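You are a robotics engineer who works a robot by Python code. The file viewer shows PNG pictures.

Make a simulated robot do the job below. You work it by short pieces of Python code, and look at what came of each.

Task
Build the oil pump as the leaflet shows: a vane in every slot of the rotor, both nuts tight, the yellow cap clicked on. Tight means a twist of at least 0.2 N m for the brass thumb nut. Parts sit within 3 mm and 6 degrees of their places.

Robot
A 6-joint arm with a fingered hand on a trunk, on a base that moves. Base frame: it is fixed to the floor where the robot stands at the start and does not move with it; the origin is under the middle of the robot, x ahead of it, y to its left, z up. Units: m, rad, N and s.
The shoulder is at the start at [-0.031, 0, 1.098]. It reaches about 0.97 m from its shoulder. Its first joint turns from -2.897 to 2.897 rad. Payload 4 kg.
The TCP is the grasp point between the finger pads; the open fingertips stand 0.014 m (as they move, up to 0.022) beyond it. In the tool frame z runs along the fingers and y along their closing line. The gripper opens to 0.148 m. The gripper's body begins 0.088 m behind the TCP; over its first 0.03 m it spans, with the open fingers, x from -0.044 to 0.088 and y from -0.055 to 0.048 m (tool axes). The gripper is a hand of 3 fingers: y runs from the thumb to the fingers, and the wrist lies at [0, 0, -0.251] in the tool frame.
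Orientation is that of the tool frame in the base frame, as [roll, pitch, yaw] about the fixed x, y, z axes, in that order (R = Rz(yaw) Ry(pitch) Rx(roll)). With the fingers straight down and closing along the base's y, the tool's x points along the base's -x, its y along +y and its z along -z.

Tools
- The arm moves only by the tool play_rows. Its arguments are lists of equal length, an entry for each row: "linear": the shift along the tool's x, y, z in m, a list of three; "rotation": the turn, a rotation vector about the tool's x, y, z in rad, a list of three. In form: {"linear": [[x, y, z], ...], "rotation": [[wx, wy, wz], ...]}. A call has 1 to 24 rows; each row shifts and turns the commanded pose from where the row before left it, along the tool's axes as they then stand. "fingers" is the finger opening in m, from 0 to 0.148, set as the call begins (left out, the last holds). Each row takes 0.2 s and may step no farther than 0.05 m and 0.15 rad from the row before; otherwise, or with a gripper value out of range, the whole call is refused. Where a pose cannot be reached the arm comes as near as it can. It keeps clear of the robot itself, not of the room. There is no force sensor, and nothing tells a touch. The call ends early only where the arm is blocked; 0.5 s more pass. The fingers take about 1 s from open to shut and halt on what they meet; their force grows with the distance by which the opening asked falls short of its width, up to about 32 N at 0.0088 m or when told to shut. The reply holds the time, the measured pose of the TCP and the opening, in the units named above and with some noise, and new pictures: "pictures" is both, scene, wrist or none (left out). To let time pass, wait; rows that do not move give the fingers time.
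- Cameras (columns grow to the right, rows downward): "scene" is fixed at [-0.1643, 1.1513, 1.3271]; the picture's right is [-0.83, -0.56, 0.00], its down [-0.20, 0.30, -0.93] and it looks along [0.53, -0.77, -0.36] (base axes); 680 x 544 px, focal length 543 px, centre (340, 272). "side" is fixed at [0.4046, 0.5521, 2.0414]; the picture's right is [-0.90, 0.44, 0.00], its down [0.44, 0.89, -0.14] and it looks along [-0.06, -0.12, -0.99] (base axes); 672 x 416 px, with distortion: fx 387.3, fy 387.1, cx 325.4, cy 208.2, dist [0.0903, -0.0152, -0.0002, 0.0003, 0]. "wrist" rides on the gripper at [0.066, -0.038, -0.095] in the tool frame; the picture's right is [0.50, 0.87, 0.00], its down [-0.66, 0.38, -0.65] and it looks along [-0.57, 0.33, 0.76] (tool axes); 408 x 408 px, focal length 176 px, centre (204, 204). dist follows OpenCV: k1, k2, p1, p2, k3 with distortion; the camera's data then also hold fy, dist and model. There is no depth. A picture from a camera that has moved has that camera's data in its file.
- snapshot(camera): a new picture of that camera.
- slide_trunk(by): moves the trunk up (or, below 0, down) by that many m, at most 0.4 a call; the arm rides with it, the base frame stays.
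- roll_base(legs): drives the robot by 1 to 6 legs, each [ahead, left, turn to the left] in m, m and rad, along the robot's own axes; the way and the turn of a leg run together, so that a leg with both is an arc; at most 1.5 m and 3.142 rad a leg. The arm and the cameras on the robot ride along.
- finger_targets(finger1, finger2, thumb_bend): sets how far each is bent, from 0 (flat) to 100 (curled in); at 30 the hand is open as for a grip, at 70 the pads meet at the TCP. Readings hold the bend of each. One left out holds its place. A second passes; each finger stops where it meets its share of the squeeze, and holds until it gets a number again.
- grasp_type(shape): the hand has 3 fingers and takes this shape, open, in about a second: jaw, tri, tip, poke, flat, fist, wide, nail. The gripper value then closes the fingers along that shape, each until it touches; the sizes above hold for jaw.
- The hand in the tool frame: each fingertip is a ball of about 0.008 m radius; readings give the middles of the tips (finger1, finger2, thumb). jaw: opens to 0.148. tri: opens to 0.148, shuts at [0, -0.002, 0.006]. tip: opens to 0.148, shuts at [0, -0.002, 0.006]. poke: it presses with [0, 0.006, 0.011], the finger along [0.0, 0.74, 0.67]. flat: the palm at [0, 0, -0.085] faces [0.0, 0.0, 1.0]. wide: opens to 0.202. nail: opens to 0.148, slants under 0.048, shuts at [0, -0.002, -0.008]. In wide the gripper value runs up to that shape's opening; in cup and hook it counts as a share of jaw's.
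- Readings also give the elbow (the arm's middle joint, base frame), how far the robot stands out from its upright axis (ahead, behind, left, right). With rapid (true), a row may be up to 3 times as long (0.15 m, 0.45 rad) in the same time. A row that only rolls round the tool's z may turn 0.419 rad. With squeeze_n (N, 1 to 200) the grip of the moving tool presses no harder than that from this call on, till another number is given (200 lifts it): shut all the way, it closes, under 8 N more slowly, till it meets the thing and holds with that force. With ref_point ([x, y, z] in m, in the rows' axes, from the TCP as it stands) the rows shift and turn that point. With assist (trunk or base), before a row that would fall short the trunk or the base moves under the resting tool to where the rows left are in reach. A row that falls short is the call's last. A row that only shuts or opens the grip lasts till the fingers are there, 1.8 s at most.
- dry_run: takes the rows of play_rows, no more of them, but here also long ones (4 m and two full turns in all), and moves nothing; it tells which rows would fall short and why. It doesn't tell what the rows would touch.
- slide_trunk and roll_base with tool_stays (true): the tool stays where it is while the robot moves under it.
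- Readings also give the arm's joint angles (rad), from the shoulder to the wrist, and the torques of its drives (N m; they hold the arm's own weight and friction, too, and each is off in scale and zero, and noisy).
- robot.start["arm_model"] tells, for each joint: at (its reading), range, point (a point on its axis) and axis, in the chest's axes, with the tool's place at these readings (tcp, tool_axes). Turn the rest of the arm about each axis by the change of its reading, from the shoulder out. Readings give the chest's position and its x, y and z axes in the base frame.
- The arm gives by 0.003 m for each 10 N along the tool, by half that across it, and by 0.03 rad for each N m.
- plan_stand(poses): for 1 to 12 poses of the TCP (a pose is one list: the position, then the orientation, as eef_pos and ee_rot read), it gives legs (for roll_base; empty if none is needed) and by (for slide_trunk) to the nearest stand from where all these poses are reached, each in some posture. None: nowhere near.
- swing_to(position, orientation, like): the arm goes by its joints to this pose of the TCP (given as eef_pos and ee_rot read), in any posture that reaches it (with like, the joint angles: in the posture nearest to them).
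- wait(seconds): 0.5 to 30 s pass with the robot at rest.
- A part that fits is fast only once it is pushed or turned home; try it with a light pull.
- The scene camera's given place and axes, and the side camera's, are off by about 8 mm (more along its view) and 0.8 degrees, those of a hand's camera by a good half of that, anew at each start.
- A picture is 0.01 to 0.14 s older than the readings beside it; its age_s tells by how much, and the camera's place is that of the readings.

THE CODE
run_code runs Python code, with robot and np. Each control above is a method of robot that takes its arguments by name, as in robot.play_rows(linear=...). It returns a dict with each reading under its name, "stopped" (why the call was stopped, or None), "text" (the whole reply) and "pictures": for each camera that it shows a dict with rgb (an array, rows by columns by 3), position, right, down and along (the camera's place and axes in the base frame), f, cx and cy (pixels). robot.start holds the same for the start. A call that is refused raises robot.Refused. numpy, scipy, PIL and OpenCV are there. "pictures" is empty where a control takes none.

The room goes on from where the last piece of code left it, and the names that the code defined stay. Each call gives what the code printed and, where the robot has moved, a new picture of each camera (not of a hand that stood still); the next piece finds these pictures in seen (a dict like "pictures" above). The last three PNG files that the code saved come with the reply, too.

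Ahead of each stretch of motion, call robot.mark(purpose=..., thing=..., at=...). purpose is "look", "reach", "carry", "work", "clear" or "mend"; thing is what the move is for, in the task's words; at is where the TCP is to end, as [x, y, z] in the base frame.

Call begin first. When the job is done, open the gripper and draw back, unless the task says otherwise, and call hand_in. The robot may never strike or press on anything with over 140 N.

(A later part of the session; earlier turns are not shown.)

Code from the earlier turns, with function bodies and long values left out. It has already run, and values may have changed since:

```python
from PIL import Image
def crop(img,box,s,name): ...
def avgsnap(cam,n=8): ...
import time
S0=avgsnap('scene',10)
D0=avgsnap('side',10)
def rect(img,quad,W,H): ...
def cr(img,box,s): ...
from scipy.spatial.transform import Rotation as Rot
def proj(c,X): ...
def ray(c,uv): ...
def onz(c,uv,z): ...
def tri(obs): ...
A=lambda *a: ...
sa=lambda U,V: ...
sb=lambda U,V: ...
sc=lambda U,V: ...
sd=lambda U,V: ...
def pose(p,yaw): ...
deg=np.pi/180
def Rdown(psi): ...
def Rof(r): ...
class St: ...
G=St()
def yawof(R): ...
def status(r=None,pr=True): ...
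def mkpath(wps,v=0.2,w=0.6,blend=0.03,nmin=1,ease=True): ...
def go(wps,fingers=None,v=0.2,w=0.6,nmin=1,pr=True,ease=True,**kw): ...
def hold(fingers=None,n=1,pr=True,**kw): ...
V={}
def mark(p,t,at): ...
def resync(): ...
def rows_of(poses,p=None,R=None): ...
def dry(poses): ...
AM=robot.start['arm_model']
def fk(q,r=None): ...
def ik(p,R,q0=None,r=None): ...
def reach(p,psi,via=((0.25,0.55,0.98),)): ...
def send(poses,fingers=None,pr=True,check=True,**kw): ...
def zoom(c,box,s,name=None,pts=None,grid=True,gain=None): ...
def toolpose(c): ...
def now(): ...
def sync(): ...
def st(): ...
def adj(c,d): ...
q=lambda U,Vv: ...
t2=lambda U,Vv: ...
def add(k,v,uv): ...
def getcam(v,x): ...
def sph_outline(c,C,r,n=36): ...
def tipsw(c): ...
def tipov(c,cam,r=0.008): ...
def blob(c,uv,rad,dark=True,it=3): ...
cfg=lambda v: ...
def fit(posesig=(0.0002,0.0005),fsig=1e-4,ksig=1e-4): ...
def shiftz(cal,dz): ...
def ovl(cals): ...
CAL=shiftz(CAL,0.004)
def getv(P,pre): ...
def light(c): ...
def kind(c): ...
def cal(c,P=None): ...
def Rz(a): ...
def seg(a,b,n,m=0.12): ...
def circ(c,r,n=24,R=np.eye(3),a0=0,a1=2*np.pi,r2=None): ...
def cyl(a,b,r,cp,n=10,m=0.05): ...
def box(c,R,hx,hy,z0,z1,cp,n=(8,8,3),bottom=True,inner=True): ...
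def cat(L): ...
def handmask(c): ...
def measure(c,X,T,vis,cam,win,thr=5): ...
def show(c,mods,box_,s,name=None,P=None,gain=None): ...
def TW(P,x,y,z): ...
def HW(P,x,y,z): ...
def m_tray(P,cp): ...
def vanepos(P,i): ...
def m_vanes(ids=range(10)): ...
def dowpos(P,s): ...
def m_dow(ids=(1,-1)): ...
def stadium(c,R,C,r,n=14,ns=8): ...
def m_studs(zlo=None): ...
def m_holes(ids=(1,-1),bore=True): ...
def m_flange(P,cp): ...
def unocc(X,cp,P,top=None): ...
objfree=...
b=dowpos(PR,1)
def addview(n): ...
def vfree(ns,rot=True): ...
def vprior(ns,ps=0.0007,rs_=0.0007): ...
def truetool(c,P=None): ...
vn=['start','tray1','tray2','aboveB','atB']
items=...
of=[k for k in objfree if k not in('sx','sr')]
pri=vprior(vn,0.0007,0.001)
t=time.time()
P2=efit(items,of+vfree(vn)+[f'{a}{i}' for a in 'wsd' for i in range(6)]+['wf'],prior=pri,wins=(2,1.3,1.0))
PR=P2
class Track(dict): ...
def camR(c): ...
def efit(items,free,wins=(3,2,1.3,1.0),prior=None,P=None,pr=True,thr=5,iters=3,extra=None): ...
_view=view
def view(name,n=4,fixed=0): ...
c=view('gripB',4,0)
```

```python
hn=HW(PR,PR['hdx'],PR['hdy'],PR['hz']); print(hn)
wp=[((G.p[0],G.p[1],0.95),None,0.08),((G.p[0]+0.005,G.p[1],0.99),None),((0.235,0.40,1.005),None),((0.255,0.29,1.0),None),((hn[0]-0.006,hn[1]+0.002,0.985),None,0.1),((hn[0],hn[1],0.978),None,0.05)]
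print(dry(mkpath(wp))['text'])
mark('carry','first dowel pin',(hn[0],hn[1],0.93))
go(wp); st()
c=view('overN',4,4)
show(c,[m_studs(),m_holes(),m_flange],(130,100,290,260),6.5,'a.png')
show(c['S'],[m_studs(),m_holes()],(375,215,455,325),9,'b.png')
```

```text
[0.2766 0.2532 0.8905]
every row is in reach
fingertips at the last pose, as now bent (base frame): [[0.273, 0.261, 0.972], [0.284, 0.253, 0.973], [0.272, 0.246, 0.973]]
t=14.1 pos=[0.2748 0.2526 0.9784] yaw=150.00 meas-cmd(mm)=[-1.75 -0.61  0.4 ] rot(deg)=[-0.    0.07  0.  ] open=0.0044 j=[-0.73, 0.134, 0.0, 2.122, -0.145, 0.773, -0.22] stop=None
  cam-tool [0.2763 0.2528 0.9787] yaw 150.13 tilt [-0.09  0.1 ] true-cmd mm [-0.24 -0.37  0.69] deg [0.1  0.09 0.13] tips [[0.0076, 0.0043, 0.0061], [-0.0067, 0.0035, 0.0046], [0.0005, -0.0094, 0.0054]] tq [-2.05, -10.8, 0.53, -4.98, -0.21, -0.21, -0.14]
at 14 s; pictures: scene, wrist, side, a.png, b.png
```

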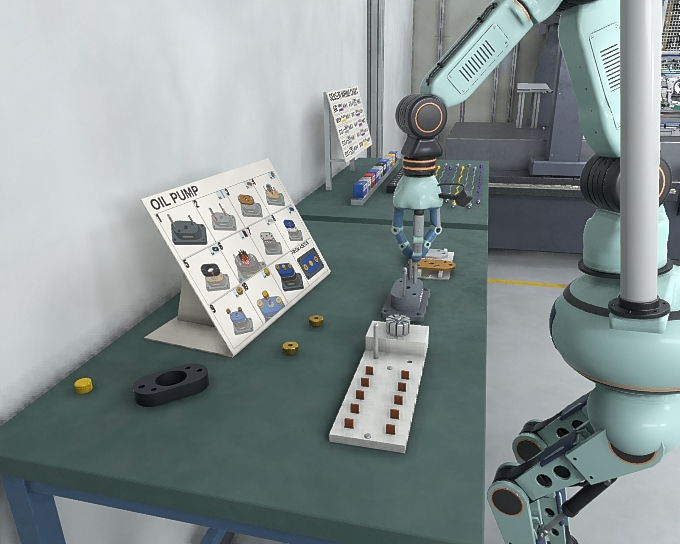

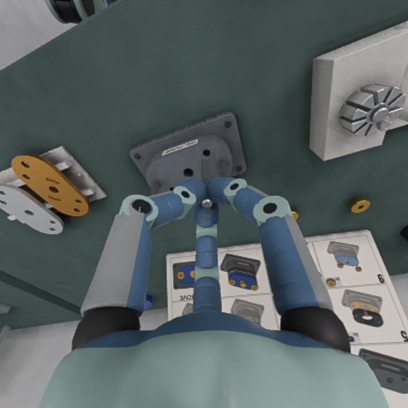

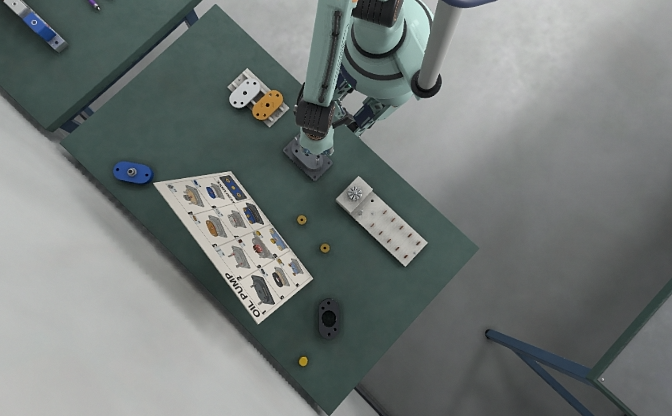

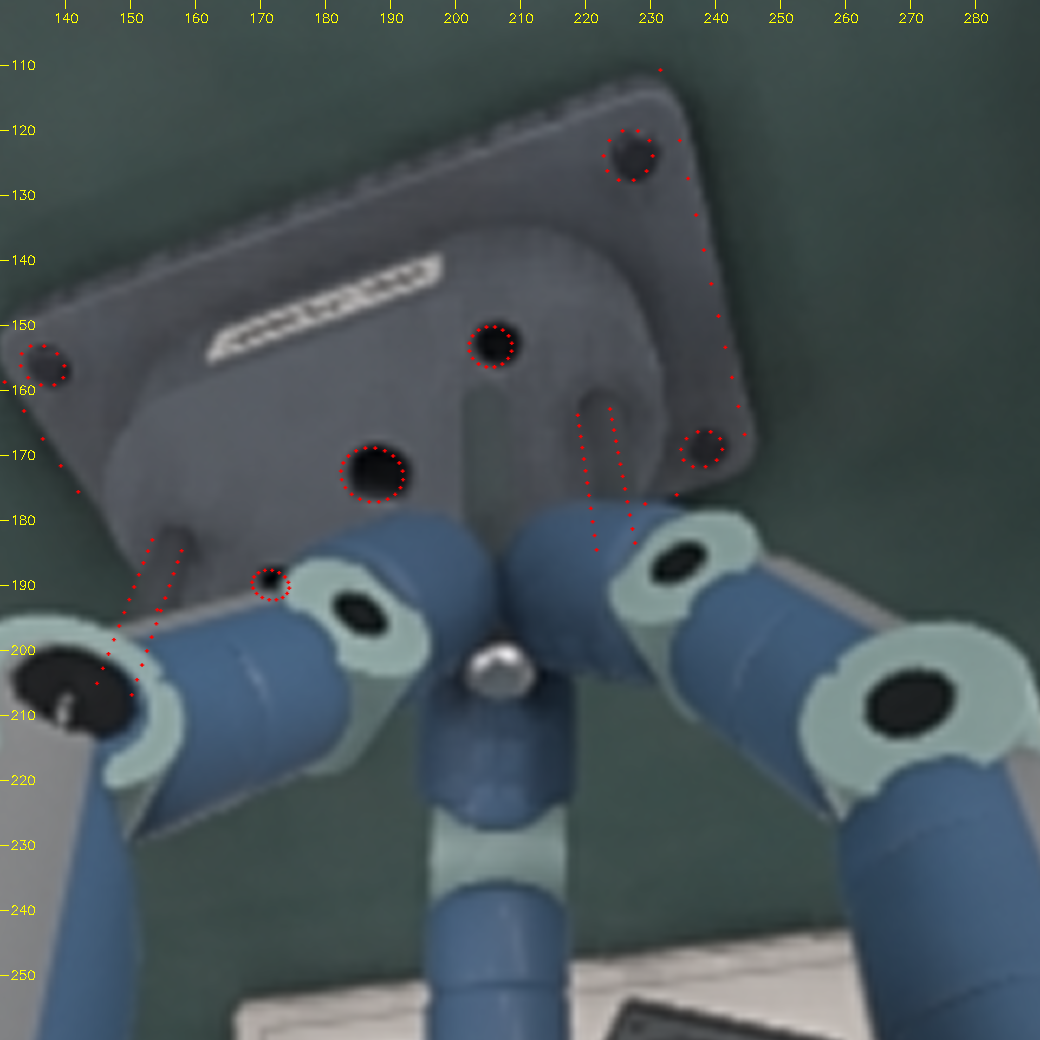

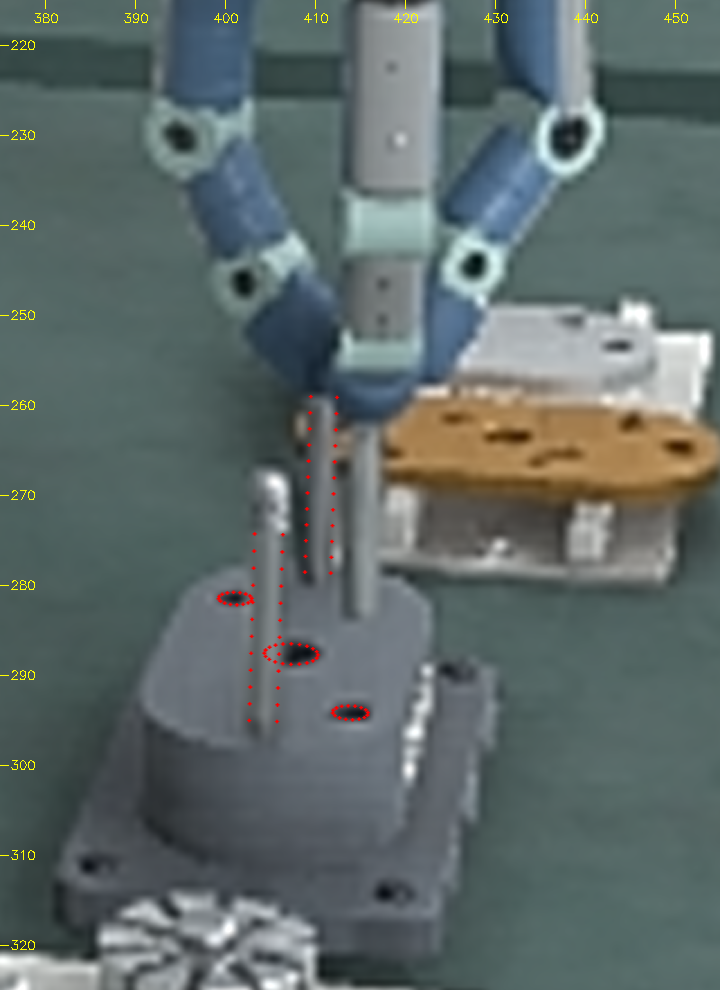

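```python
def m_top(P,cp):
    return stadium(HW(P,0,0,P['hz']),Rz(P['hyaw']),P['hC'],P['hR'])
vn=['start','tray1','tray2','aboveB','atB','overN']
BASE=[(V[n],m) for n in vn[:5] for m in (m_tray,m_vanes())]+[(S0,m) for m in (m_tray,m_vanes(),m_holes(),m_flange)]+[(D0,m) for m in (m_tray,m_holes(),m_flange)]+[(V[n],m) for n in('aboveB','atB') for m in(m_holes(),m_flange)]+[(V['tray2'],m_flange)]
BASE+=[(V['overN'],m) for m in(m_holes((1,)),m_flange,m_tray)]
camfree=[f'{a}{i}' for a in 'wsd' for i in range(6)]
campri={**{f'w{i}':(CAL[i],0.0005 if i<3 else 0.003) for i in range(6)},**{f's{i}':(CAL[6+i],0.002) for i in range(6)},**{f'd{i}':(CAL[12+i],0.004) for i in range(6)}}
of=[k for k in objfree if k not in('sx','sr','dx','dy','dr')]
PR['wf']=0
t=time.time()
PR=efit(BASE,of+vfree(vn)+camfree,prior={**vprior(vn,0.0005,0.0006),**campri},wins=(2,1.3,1.0)); print(time.time()-t)
def rep(ns):
    for n in ns:
        c=V[n];p_,R_=truetool(c); print(n,p_,'cam',((toolpose(c)[0]-p_)*1000).round(2),'eef',((c['r']['eef_pos']-p_)*1000).round(2),'cmd',((c['cmd'][0]-p_)*1000).round(2) if 'cmd' in c else '', 'tilt',(R_[:2,2]/deg).round(2),'yaw',round(yawof(R_)/deg,2))
rep(vn)
c=V['overN']
def m_pin(P,cp):
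    a=A(P['ax'],P['ay'],P['az']);b=A(P['bx'],P['by'],P['bz_'])
    ax=(b-a)/np.linalg.norm(b-a)
    return cyl(a+ax*0.002,a+ax*0.042,0.004,cp,14)
p_,R_=truetool(c)
PR.update(ax=p_[0],ay=p_[1],az=p_[2]-0.068,bx=p_[0],by=p_[1],bz_=p_[2]+0.002)
o1=show(c,[m_holes(),m_pin],(185,140,230,215),12,gain=(40,130))
o2=show(c['S'],[m_holes(),m_pin],(400,255,430,300),20)
Image.fromarray(np.hstack([o1,o2])).save('a.png')
```

```text
tx=0.23974(0.62) ty=0.37931(0.59) tyaw=1.90994(1.03) tz=0.86335(0.62) tL=0.29049(0.37) tW=0.05016(0.07) bz=0.88926(0.60) z0=0.85105(0.62) vx0=0.13439(0.20) vp=0.03402(0.05) vy=0.02800(0.05) vw=0.00563(0.04) vt=0.00121(0.03) vz=0.87621(0.60) hx=0.30238(0.70) hy=0.23154(0.68) hyaw=1.90867(1.60) hz=0.89058(0.63) hf=0.86345(0.64) hdx=0.03003(0.12) hdy=0.01725(0.10) hdr=0.00390(0.06) hbr=0.00602(0.07) fx=0.07185(0.17) fy=0.04141(0.20) box=0.06197(0.14) boy=0.03193(0.10) bor=0.00450(0.06) w0=-0.00179(0.46) w1=-0.00273(0.47) w2=-0.01534(0.48) w3=0.00210(1.01) w4=0.00096(0.85) w5=0.00083(0.85) s0=-0.00474(1.04) s1=0.00313(0.88) s2=0.00820(1.11) s3=-0.00169(0.80) s4=0.00122(1.03) s5=0.01673(1.26) d0=0.00110(2.77) d1=0.00007(2.80) d2=-0.00594(1.51) d3=0.00322(2.31) d4=0.00229(2.30) d5=0.00346(1.16)
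rms [(49, 0.25), (45, 0.22), (99, 0.2), (62, 0.24), (101, 0.17), (82, 0.16), (103, 0.11), (99, 0.13), (78, 0.21), (73, 0.11), (134, 0.3), (110, 0.15), (50, 0.35), (42, 0.26), (133, 0.16), (52, 0.16), (67, 0.3), (39, 0.19), (14, 0.26), (52, 0.25), (18, 0.36), (17, 0.3), (36, 0.11), (46, 0.2), (25, 0.1)]
8.142554759979248
start [-0.0597  0.6886  0.9886] cam [ 0.33  0.27 -0.31] eef [-0.07 -0.75 -1.62] cmd  tilt [-0.01  0.01] yaw 179.97
tray1 [0.0114 0.6199 0.985 ] cam [-0.77 -0.23  0.24] eef [-0.28  1.86 -1.08] cmd  tilt [ 0.31 -0.1 ] yaw 173.26
tray2 [0.1409 0.5387 0.9748] cam [ 0.4  -0.17  0.5 ] eef [-0.06 -0.66 -0.15] cmd  tilt [-0.31  0.08] yaw 161.92
aboveB [0.186  0.4448 0.9686] cam [ 0.65  0.1  -0.32] eef [ 0.73  0.99 -0.8 ] cmd [ 0.63  0.29 -0.6 ] tilt [-0.09  0.08] yaw 150.02
atB [0.1857 0.4469 0.9223] cam [-0.54 -0.49  0.  ] eef [0.3  1.15 0.18] cmd [ 1.09  0.75 -1.32] tilt [-0.04  0.04] yaw 150.07
overN [0.2764 0.2524 0.9788] cam [-0.08  0.47 -0.08] eef [-1.6   0.22 -0.37] cmd [ 0.16  0.83 -0.77] tilt [-0.09  0.11] yaw 150.09
at 14 s; pictures: a.png
```

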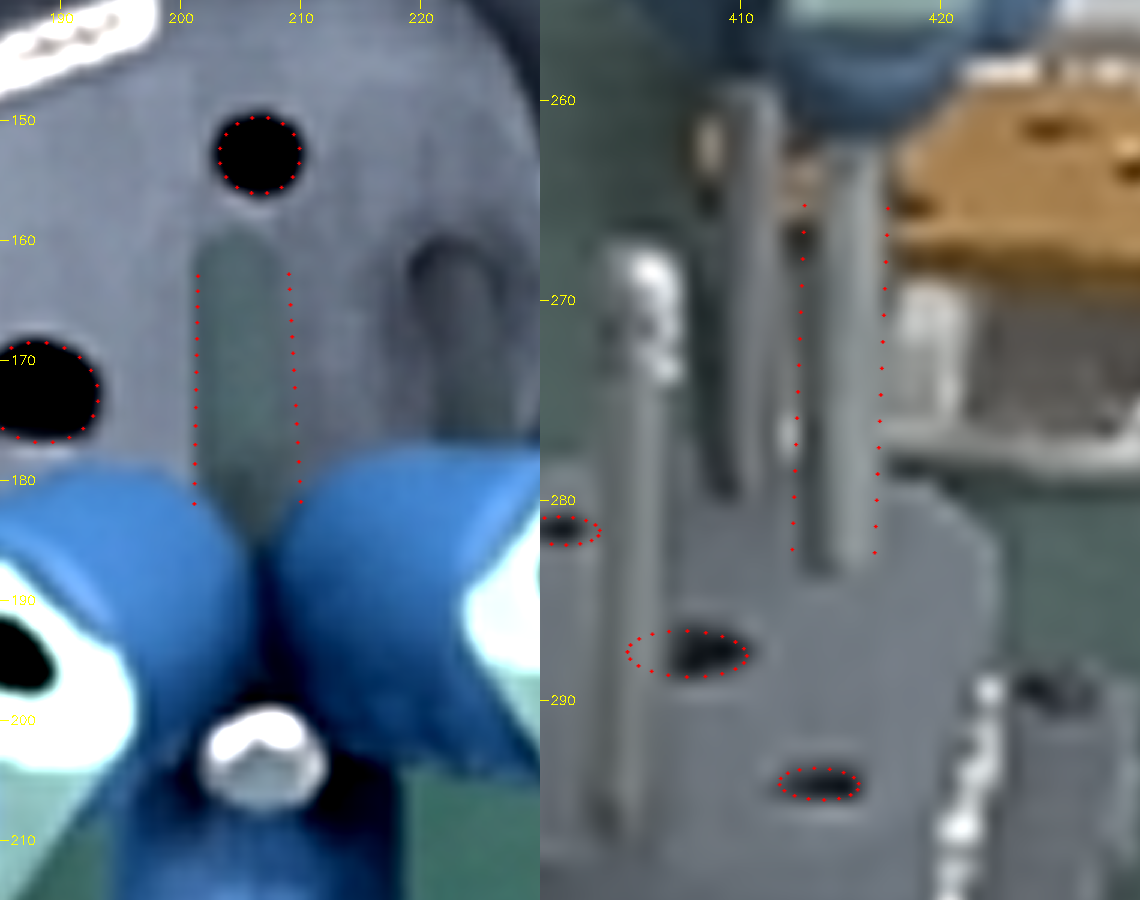

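```python
def m_pin(P,cp):
    a=A(P['ax'],P['ay'],P['az']);b=A(P['bx'],P['by'],P['bz_']);ax=(b-a)/np.linalg.norm(b-a)
    o=cyl(a+ax*0.002,a+ax*0.042,0.004,cp,14)
    d=cp-a;az=np.arctan2(d[1],d[0]);o.append(circ(a+ax*0.0007,0.0036,6,np.eye(3),az-0.9,az+0.9))
    if np.linalg.norm(d)<0.4: o.append(circ(b-ax*0.0008,0.0039,8,np.eye(3),az+np.pi-1.3,az+np.pi+1.3))
    return o
pf=['ax','ay','az','bx','by','bz_']
PR=efit([(c,m_pin),(c['S'],m_pin)],pf,wins=(1.5,1,1),thr=2,pr='all',prior={'bx':(p_[0],0.0007),'by':(p_[1],0.0007)})
hn=HW(PR,PR['hdx'],PR['hdy'],PR['hz']); print('hole',hn,'tool',p_)
o1=show(c,[m_holes(),m_pin],(185,140,230,215),12,gain=(40,130))
o2=show(c['S'],[m_holes(),m_pin],(400,255,430,300),20)
Image.fromarray(np.hstack([o1,o2])).save('a.png')
```

```text
ax=0.27577(0.27) ay=0.25175(0.23) az=0.91261(0.43) bx=0.27670(0.56) by=0.25234(0.45) bz_=0.94951(24.03)
rms [(21, 0.12), (34, 0.68)]
hole [0.2762 0.2542 0.8906] tool [0.2764 0.2524 0.9788]
at 14 s; pictures: a.png
```

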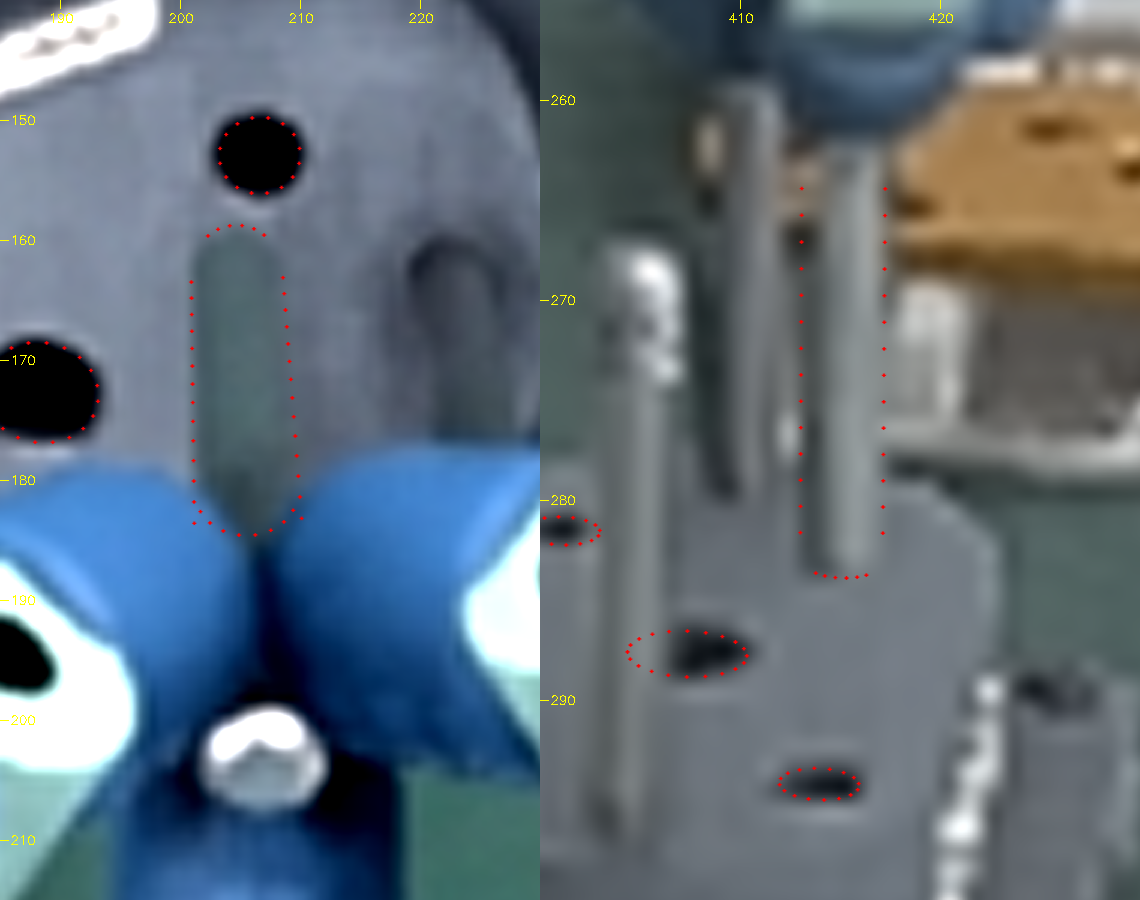

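```python
d=A(hn[0]-0.2760,hn[1]-0.2518,-0.0195)
go([(G.p+d,None)],v=0.05); st()
c=view('overN2',6,4)
def loc(c,mods,pr=False,**kw):
    global PR
    n=c['name']
    PR=efit([(c,m) for m in mods],vfree([n]),prior=vprior([n],0.0006,0.0005),wins=(2,1.2,1),pr=pr,**kw); rep([n]); return truetool(c)
p2,R2=loc(c,[m_holes(()),m_flange,m_tray])
for k,a in zip('xyz',p2-p_): PR['a'+k]+=a
PR.update(bx=p2[0],by=p2[1],bz_=p2[2]+0.002)
o1=show(c,[m_holes(),m_pin],(185,140,230,215),12,gain=(40,130))
o2=show(c['S'],[m_holes(),m_pin],(400,260,430,305),20)
o3=zoom(c,(195,150,220,175),20,gain=(10,130))
Image.fromarray(np.hstack([o1,o2])).save('a.png');Image.fromarray(o3).save('b.png'); print(PR['ax'],PR['ay'],PR['az'],hn)
```

```text
t=15.2 pos=[0.2773 0.2555 0.9571] yaw=150.00 meas-cmd(mm)=[ 0.59 -0.07 -1.4 ] rot(deg)=[-0.03  0.02  0.  ] open=0.0044 j=[-0.728, 0.176, 0.0, 2.135, -0.155, 0.719, -0.208] stop=None
  cam-tool [0.2771 0.2539 0.9585] yaw 150.01 tilt [0.05 0.03] true-cmd mm [ 0.44 -1.7  -0.03] deg [ 0.03 -0.05  0.01] tips [[0.0076, 0.0043, 0.0061], [-0.0067, 0.0035, 0.0046], [0.0005, -0.0094, 0.0054]] tq [-1.73, -11.64, 0.64, -4.45, -0.15, -0.25, -0.13]
overN2 [0.2771 0.2551 0.9592] cam [ 0.09 -1.24 -0.72] eef [ 0.24  0.39 -2.09] cmd [-0.35  0.46 -0.69] tilt [0.05 0.04] yaw 150.02
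0.27643118455872584 0.2544766584228085 0.8930354948430151 [0.2762 0.2542 0.8906]
at 15 s; pictures: scene, wrist, side, a.png, b.png
```

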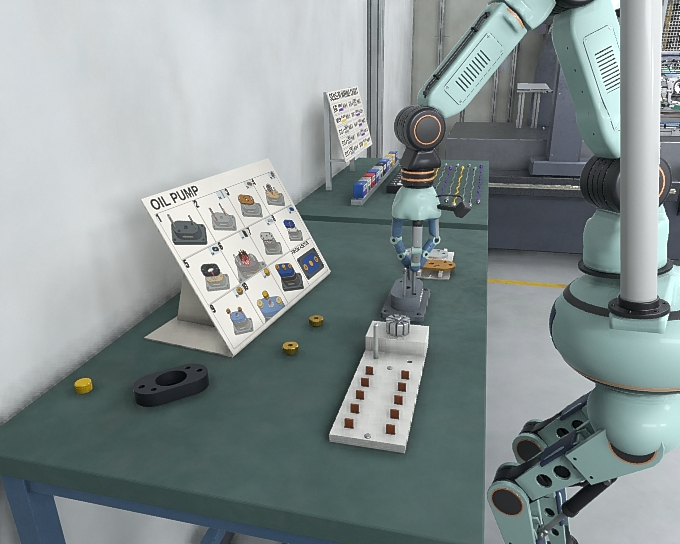

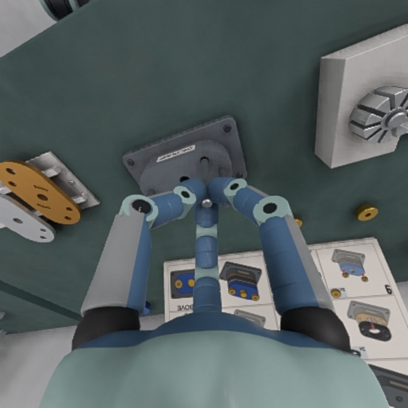

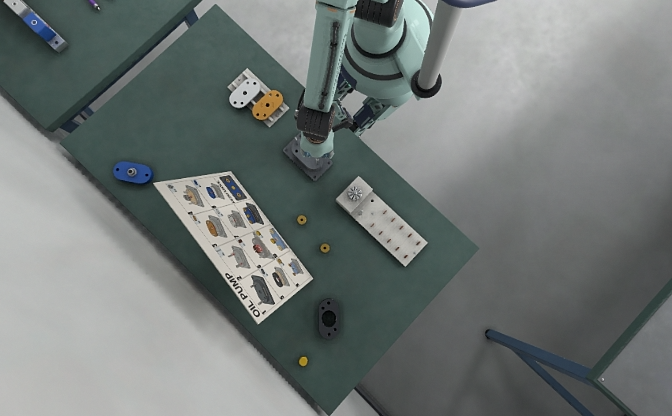

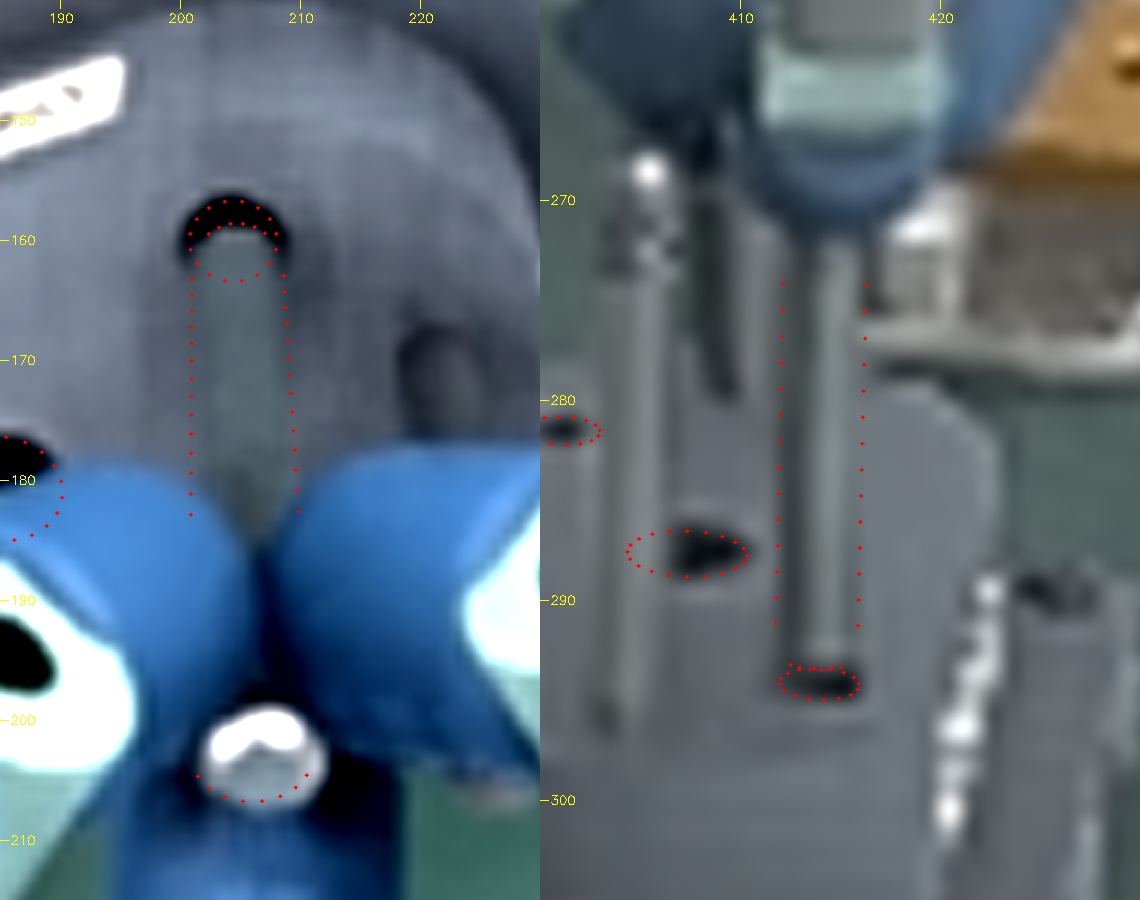

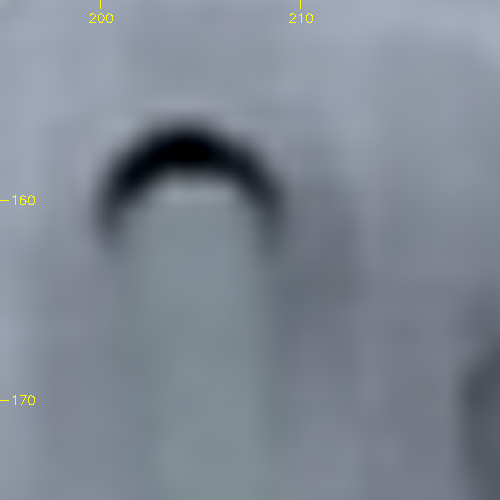

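```python
mark('work','first dowel pin',(hn[0],hn[1],0.935))
go([(G.p+A(-0.0002,-0.0002,-0.003),None,0.02),(G.p+A(-0.0002,-0.0002,-0.014),None,0.03)]); st()
c=view('inN1',4,3)
p2,R2=loc(c,[m_flange,m_tray])
o1=show(c,[m_holes()],(180,140,235,215),11,gain=(20,150))
o2=show(c['S'],[m_holes()],(395,255,435,305),16.5)
Image.fromarray(np.hstack([o1,o2])).save('a.png')
```

```text
t=16.5 pos=[0.2762 0.2557 0.9451] yaw=150.00 meas-cmd(mm)=[-0.31  0.33  0.6 ] rot(deg)=[-0.03  0.02  0.  ] open=0.0044 j=[-0.724, 0.204, 0.0, 2.145, -0.162, 0.682, -0.202] stop=None
  cam-tool [0.2777 0.2545 0.9453] yaw 149.94 tilt [0.13 0.02] true-cmd mm [ 1.17 -0.9   0.78] deg [ 0.02 -0.13 -0.05] tips [[0.0076, 0.0043, 0.0061], [-0.0067, 0.0035, 0.0046], [0.0005, -0.0094, 0.0054]] tq [-1.47, -11.3, 0.55, -4.04, -0.18, -0.32, -0.13]
inN1 [0.277  0.2553 0.9459] cam [ 0.73 -0.78 -0.57] eef [-0.75  0.45 -0.75] cmd [-0.44  0.12 -1.35] tilt [0.13 0.03] yaw 149.96
at 16 s; pictures: scene, wrist, side, a.png
```

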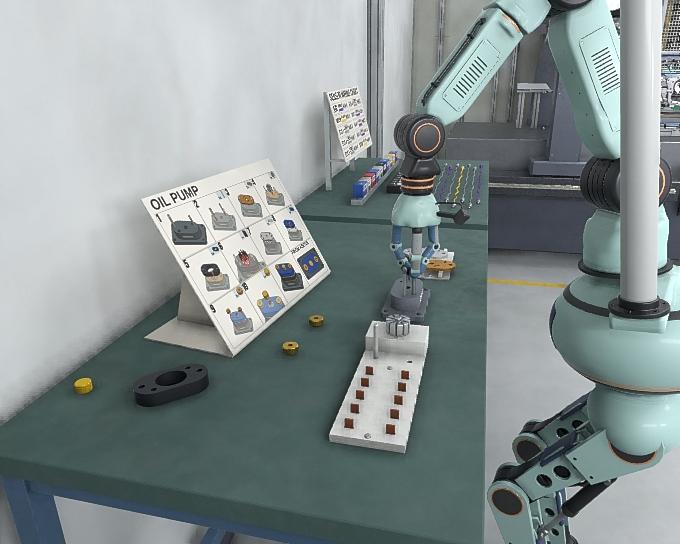

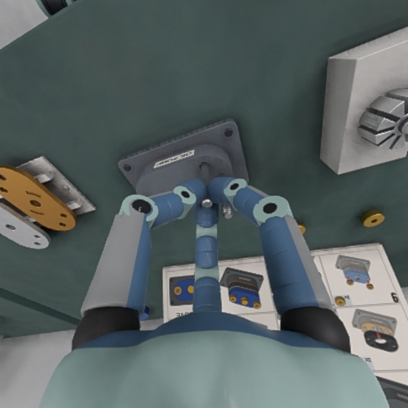

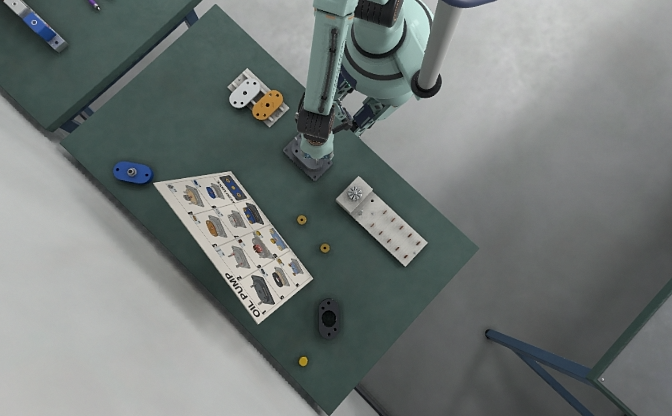

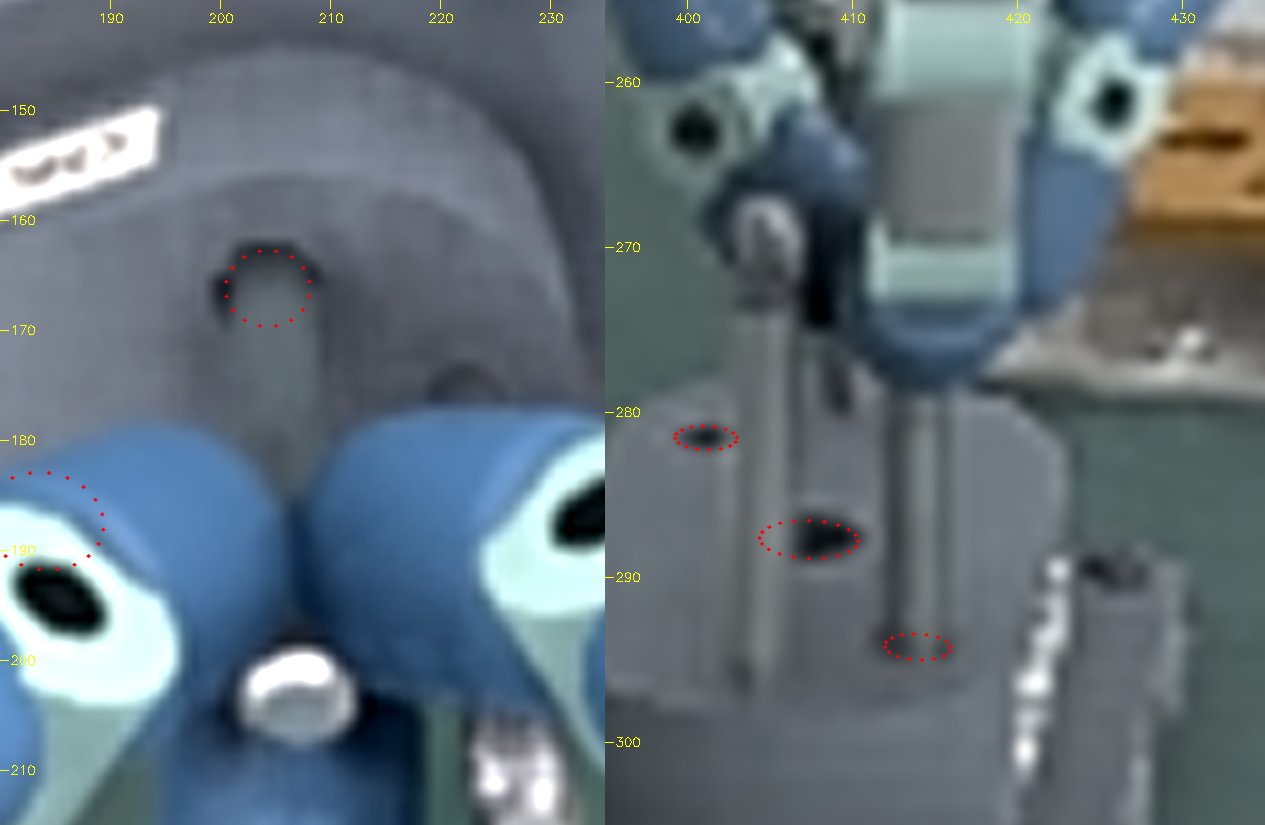

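```python
def jac(r):
    q=np.array(r['joint angles']);R=np.eye(3);t=np.zeros(3);ax=[];pts=[]
    C=np.array(r['chest axes']).T;c0=np.array(r['chest position'])
    for i in range(7):
        a=np.array(AM['axis'][i]);pt=np.array(AM['point'][i]); pts.append(C@(R@pt+t)+c0); ax.append(C@R@a)
        if np.linalg.norm(a)<0.5: continue
        Ri=Rot.from_rotvec(a/np.linalg.norm(a)*(q[i]-AM['at'][i])).as_matrix(); t=t+R@(pt-Ri@pt); R=R@Ri
    tcp=C@(R@np.array(AM['tcp'])+t)+c0
    return np.array(ax),np.array(pts),tcp
def topblob(c):
    g=c['f32'][192:214,196:218]; w=np.clip(g.min(2)-130,0,None); Y,X=np.mgrid[192:214,196:218]+0.5
    return (A((w*X).sum(),(w*Y).sum())/w.sum()).round(2)
print(topblob(V['overN2']),topblob(c))
tq0=np.array(G.r['joint torques'])
for i in range(4):
    go([(G.p+A(0,0,-0.005),None)],v=0.025,pr=False); e=st()
    c=avgsnap('wrist',1); print(G.r['eef_pos'],topblob(c))
    if G.r['joint torques'][1]-tq0[1]>2.0 or e[2]>3: break
c=view('inN2',4,3)
p2,R2=loc(c,[m_flange,m_tray])
o1=show(c,[m_holes()],(170,150,245,225),9,gain=(20,150))
o2=show(c['S'],[m_holes()],(395,255,435,305),13.5)
Image.fromarray(np.hstack([o1,o2])).save('a.png')
```

```text
[206.72 201.09] [206.8  201.09]
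  cam-tool [0.2762 0.2555 0.9397] yaw 150.05 tilt [-0.11 -0.03] true-cmd mm [-0.34  0.15  0.25] deg [-0.03  0.11  0.05] tips [[0.0076, 0.0043, 0.0061], [-0.0067, 0.0035, 0.0046], [0.0005, -0.0094, 0.0054]] tq [-1.43, -12.44, 0.69, -3.96, -0.19, -0.29, -0.14]
[0.2772, 0.2562, 0.9395] [206.71 201.13]
  cam-tool [0.277  0.2552 0.9343] yaw 150.01 tilt [-0.04 -0.02] true-cmd mm [ 0.48 -0.18 -0.15] deg [-0.02  0.04  0.01] tips [[0.0076, 0.0043, 0.0061], [-0.0067, 0.0035, 0.0046], [0.0005, -0.0094, 0.0054]] tq [-1.47, -12.38, 0.46, -3.99, -0.2, -0.28, -0.15]
[0.275, 0.2559, 0.9344] [206.74 201.13]
  cam-tool [0.2757 0.2551 0.929 ] yaw 150.03 tilt [-0.13  0.03] true-cmd mm [-0.76 -0.27 -0.47] deg [0.03 0.13 0.03] tips [[0.0076, 0.0043, 0.0061], [-0.0067, 0.0035, 0.0046], [0.0005, -0.0094, 0.0054]] tq [-1.68, -12.37, 0.56, -4.03, -0.11, -0.14, -0.19]
[0.2766, 0.2556, 0.9287] [206.67 201.13]
  cam-tool [0.277  0.2551 0.927 ] yaw 150.06 tilt [0.06 0.15] true-cmd mm [ 0.44 -0.23  2.48] deg [ 0.15 -0.06  0.06] tips [[0.0077, 0.0047, 0.0044], [-0.0067, 0.0035, 0.0046], [0.0005, -0.0094, 0.0054]] tq [-1.0, -7.59, 0.5, -1.42, -0.21, -0.43, -0.12]
[0.2762, 0.2556, 0.9279] [206.82 201.71]
inN2 [0.2772 0.2549 0.9282] cam [-0.26  0.21 -1.21] eef [-1.01  0.67 -0.29] cmd [-0.71  0.44 -3.69] tilt [0.06 0.16] yaw 150.06
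at 19 s; pictures: scene, wrist, side, a.png
```

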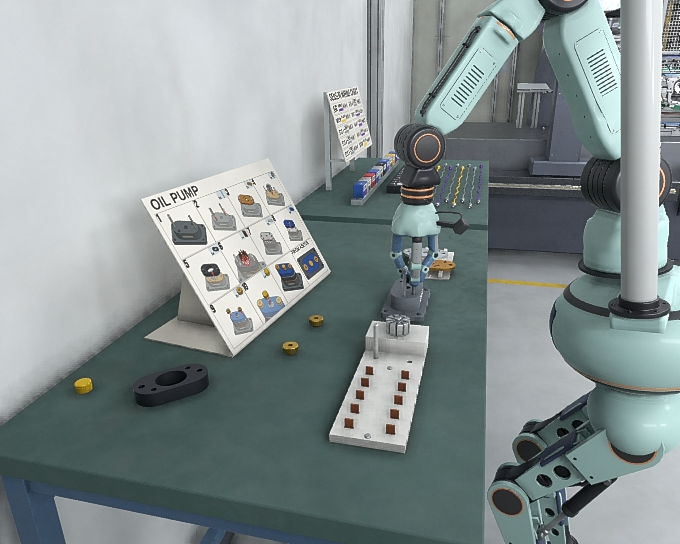

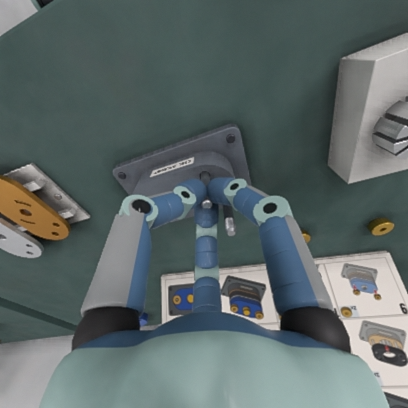

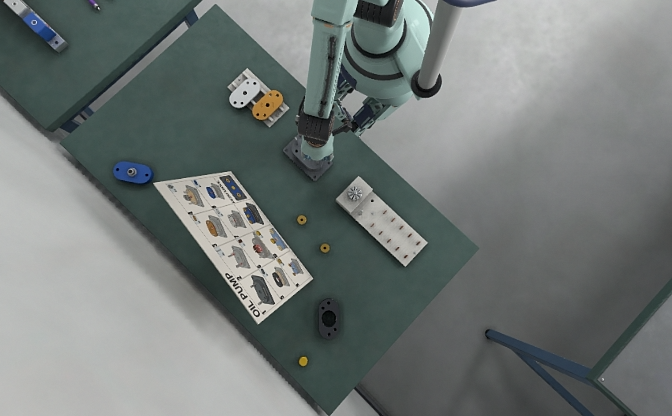

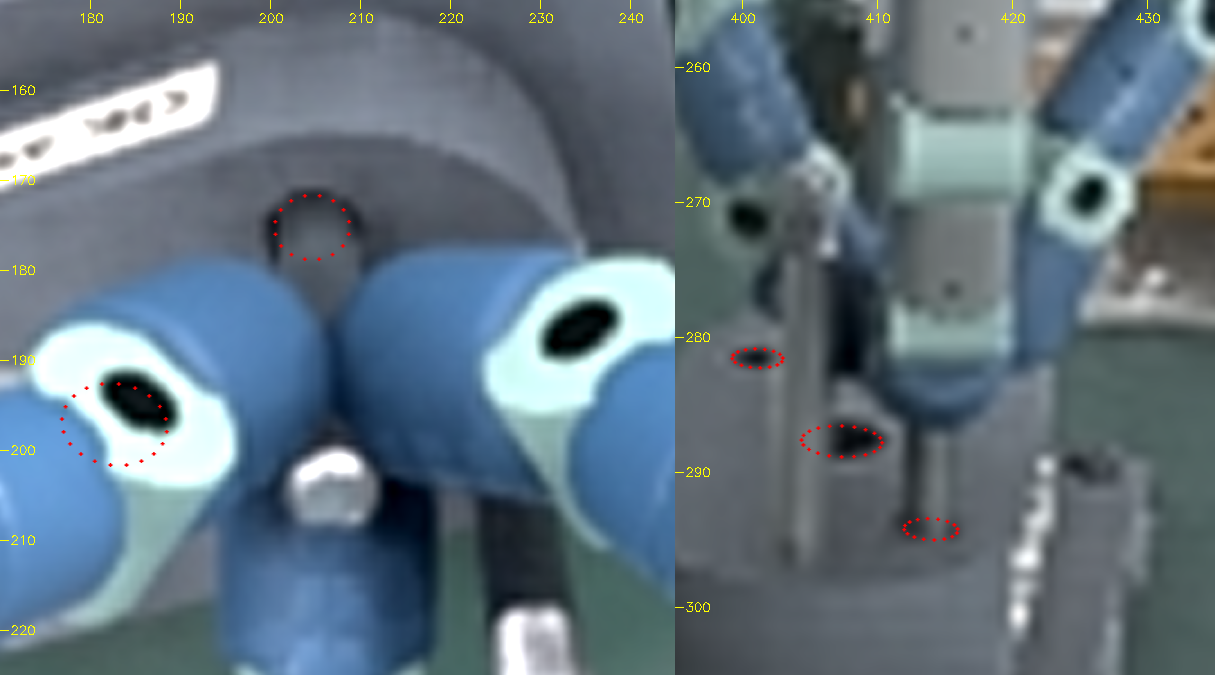

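```python
go([(G.p+A(0,0,-0.004),None)],v=0.02,nmin=2,pr=False); e=st()
c=view('inN3',4,0); print(G.r['eef_pos'],topblob(c))
p2,R2=loc(c,[m_flange,m_tray])
show(c,[m_holes()],(170,150,245,225),9,'a.png',gain=(20,150))
```

```text
cam-tool [0.277  0.2546 0.9274] yaw 150.00 tilt [0.14 0.17] true-cmd mm [ 0.49 -0.79  6.89] deg [ 0.17 -0.14 -0.  ] tips [[0.0073, 0.0046, 0.0048], [-0.0067, 0.0035, 0.0046], [0.0005, -0.0094, 0.0054]] tq [-0.97, -5.56, 0.63, 0.04, -0.09, -0.45, -0.16]
[0.2765, 0.2554, 0.9259] [206.71 202.56]
inN3 [0.2774 0.255  0.9276] cam [-0.38 -0.4  -0.22] eef [-0.88  0.42 -1.71] cmd [-0.87  0.39 -7.11] tilt [0.15 0.17] yaw 150.0
at 19 s; pictures: scene, wrist, side, a.png
```

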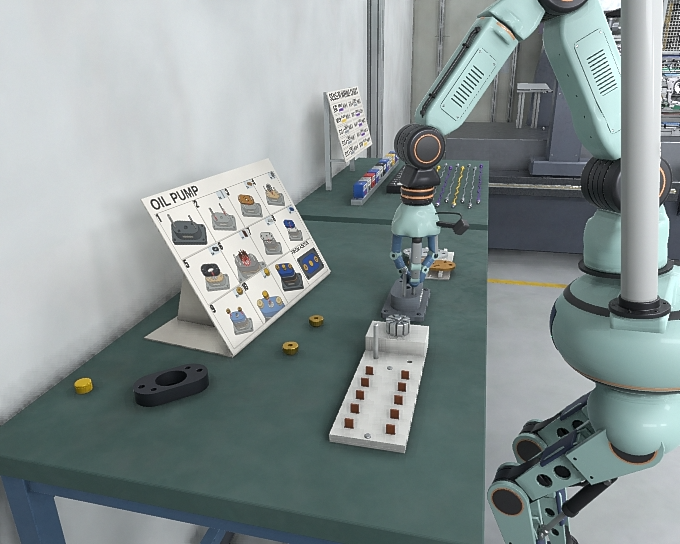

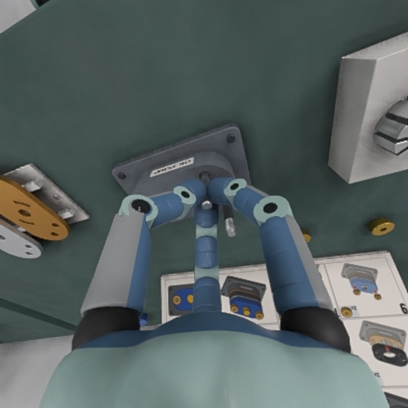

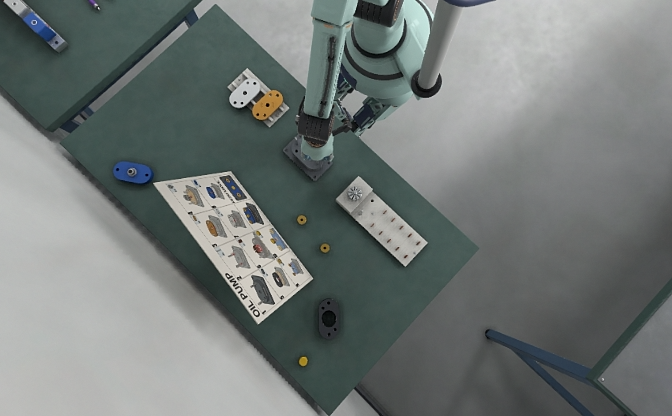

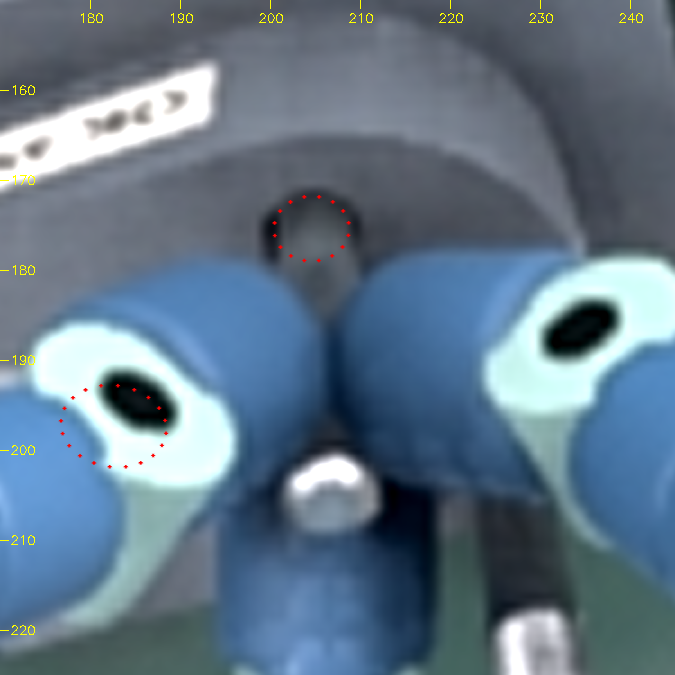

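```python
go([(G.p+A(0,0,0.0105),None)],v=0.025,pr=False); e=st()
c=view('inN4',4,0); print(G.r['eef_pos'],topblob(c))
p2,R2=loc(c,[m_flange,m_tray])
```

```text
cam-tool [0.2757 0.2542 0.9309] yaw 150.00 tilt [-0.01  0.04] true-cmd mm [-0.76 -1.2  -0.11] deg [ 0.04  0.01 -0.  ] tips [[0.0068, 0.0052, 0.0051], [-0.0067, 0.0035, 0.0046], [0.0005, -0.0094, 0.0054]] tq [-1.68, -11.94, 0.56, -4.29, -0.12, -0.14, -0.16]
[0.2755, 0.2543, 0.9304] [206.98 201.29]
inN4 [0.2769 0.2544 0.9316] cam [-1.13 -0.24 -0.69] eef [-1.37 -0.11 -1.18] cmd [-0.36  0.96 -0.58] tilt [0.   0.04] yaw 149.99
at 21 s; pictures: scene, wrist, side
```

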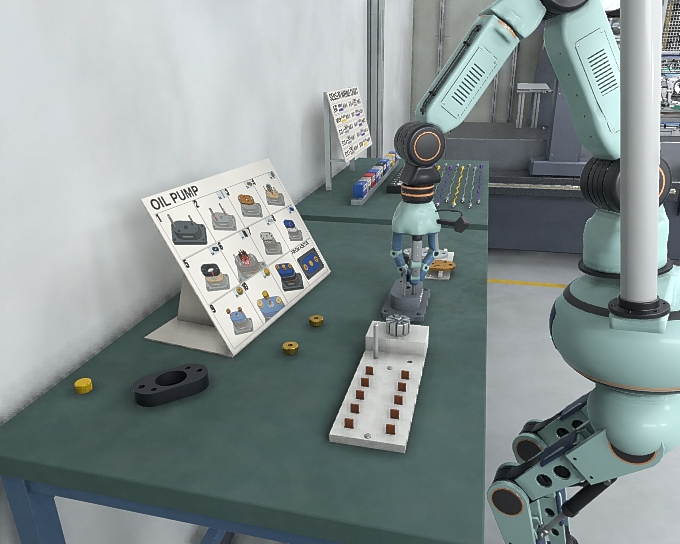

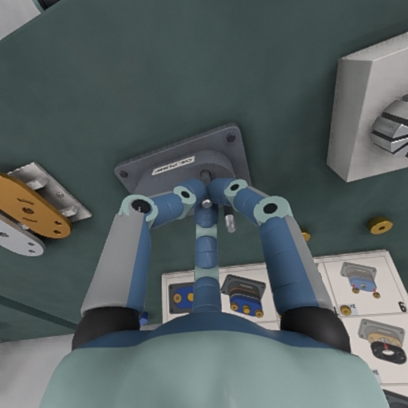

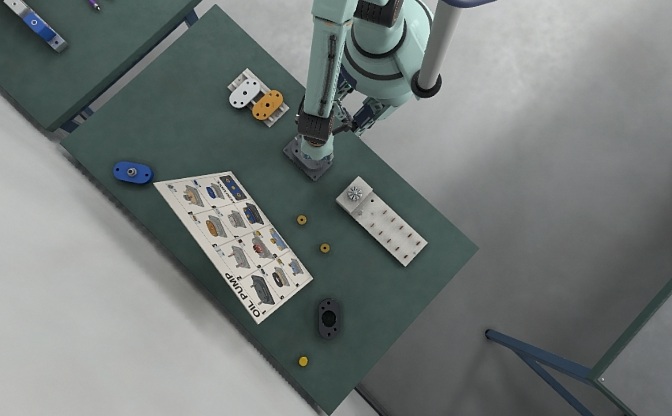

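```python
go([(G.p+A(0,0,-0.004),None)],v=0.02,pr=False); st()
mark('clear','first dowel pin',G.p+A(0,0,0.05))
hold(fingers=0.022)
a=dowpos(PR,-1); print(a)
mark('reach','second dowel pin',(a[0],a[1],0.922))
wp=[((G.p[0],G.p[1],0.975),None,0.12),((0.272,0.30,0.985),135*deg),((a[0],a[1],0.965),90*deg)]
go(wp); st()
c=view('aboveA',4,4)
show(c,[m_tray,m_vanes(),m_dow((-1,)),m_holes(),m_flange],(0,0,408,408),2.8,'a.png')
```

```text
cam-tool [0.2775 0.2551 0.9285] yaw 149.99 tilt [0.02 0.07] true-cmd mm [ 0.98 -0.25  1.52] deg [ 0.07 -0.02 -0.01] tips [[0.0068, 0.0052, 0.0051], [-0.0067, 0.0035, 0.0046], [0.0005, -0.0094, 0.0054]] tq [-1.49, -11.12, 0.61, -3.05, -0.11, -0.3, -0.18]
t=22.0 pos=[0.2764 0.2542 0.9264] yaw=150.06 meas-cmd(mm)=[-0.11 -1.17 -0.6 ] rot(deg)=[0.06 0.03 0.06] open=0.0242 j=[-0.719, 0.239, 0.0, 2.161, -0.173, 0.63, -0.195] stop=None
[0.2388 0.4664 0.    ]
t=25.0 pos=[0.2379 0.4663 0.9648] yaw=90.18 meas-cmd(mm)=[-0.86 -0.15 -0.2 ] rot(deg)=[-0.17 -0.26  0.18] open=0.0238 j=[-1.086, 0.508, 0.0, 1.623, -0.175, 0.946, 1.18] stop=None
  cam-tool [0.2388 0.4664 0.9647] yaw 90.11 tilt [ 0.22 -0.22] true-cmd mm [ 0.03 -0.04 -0.3 ] deg [-0.22 -0.22  0.11] tips [[0.0172, 0.0102, 0.0061], [-0.0158, 0.0096, 0.0062], [-0.0005, -0.0187, 0.0044]] tq [-2.77, -16.29, 0.63, -5.73, -0.05, -0.3, -0.19]
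at 25 s; pictures: scene, wrist, side, a.png
```

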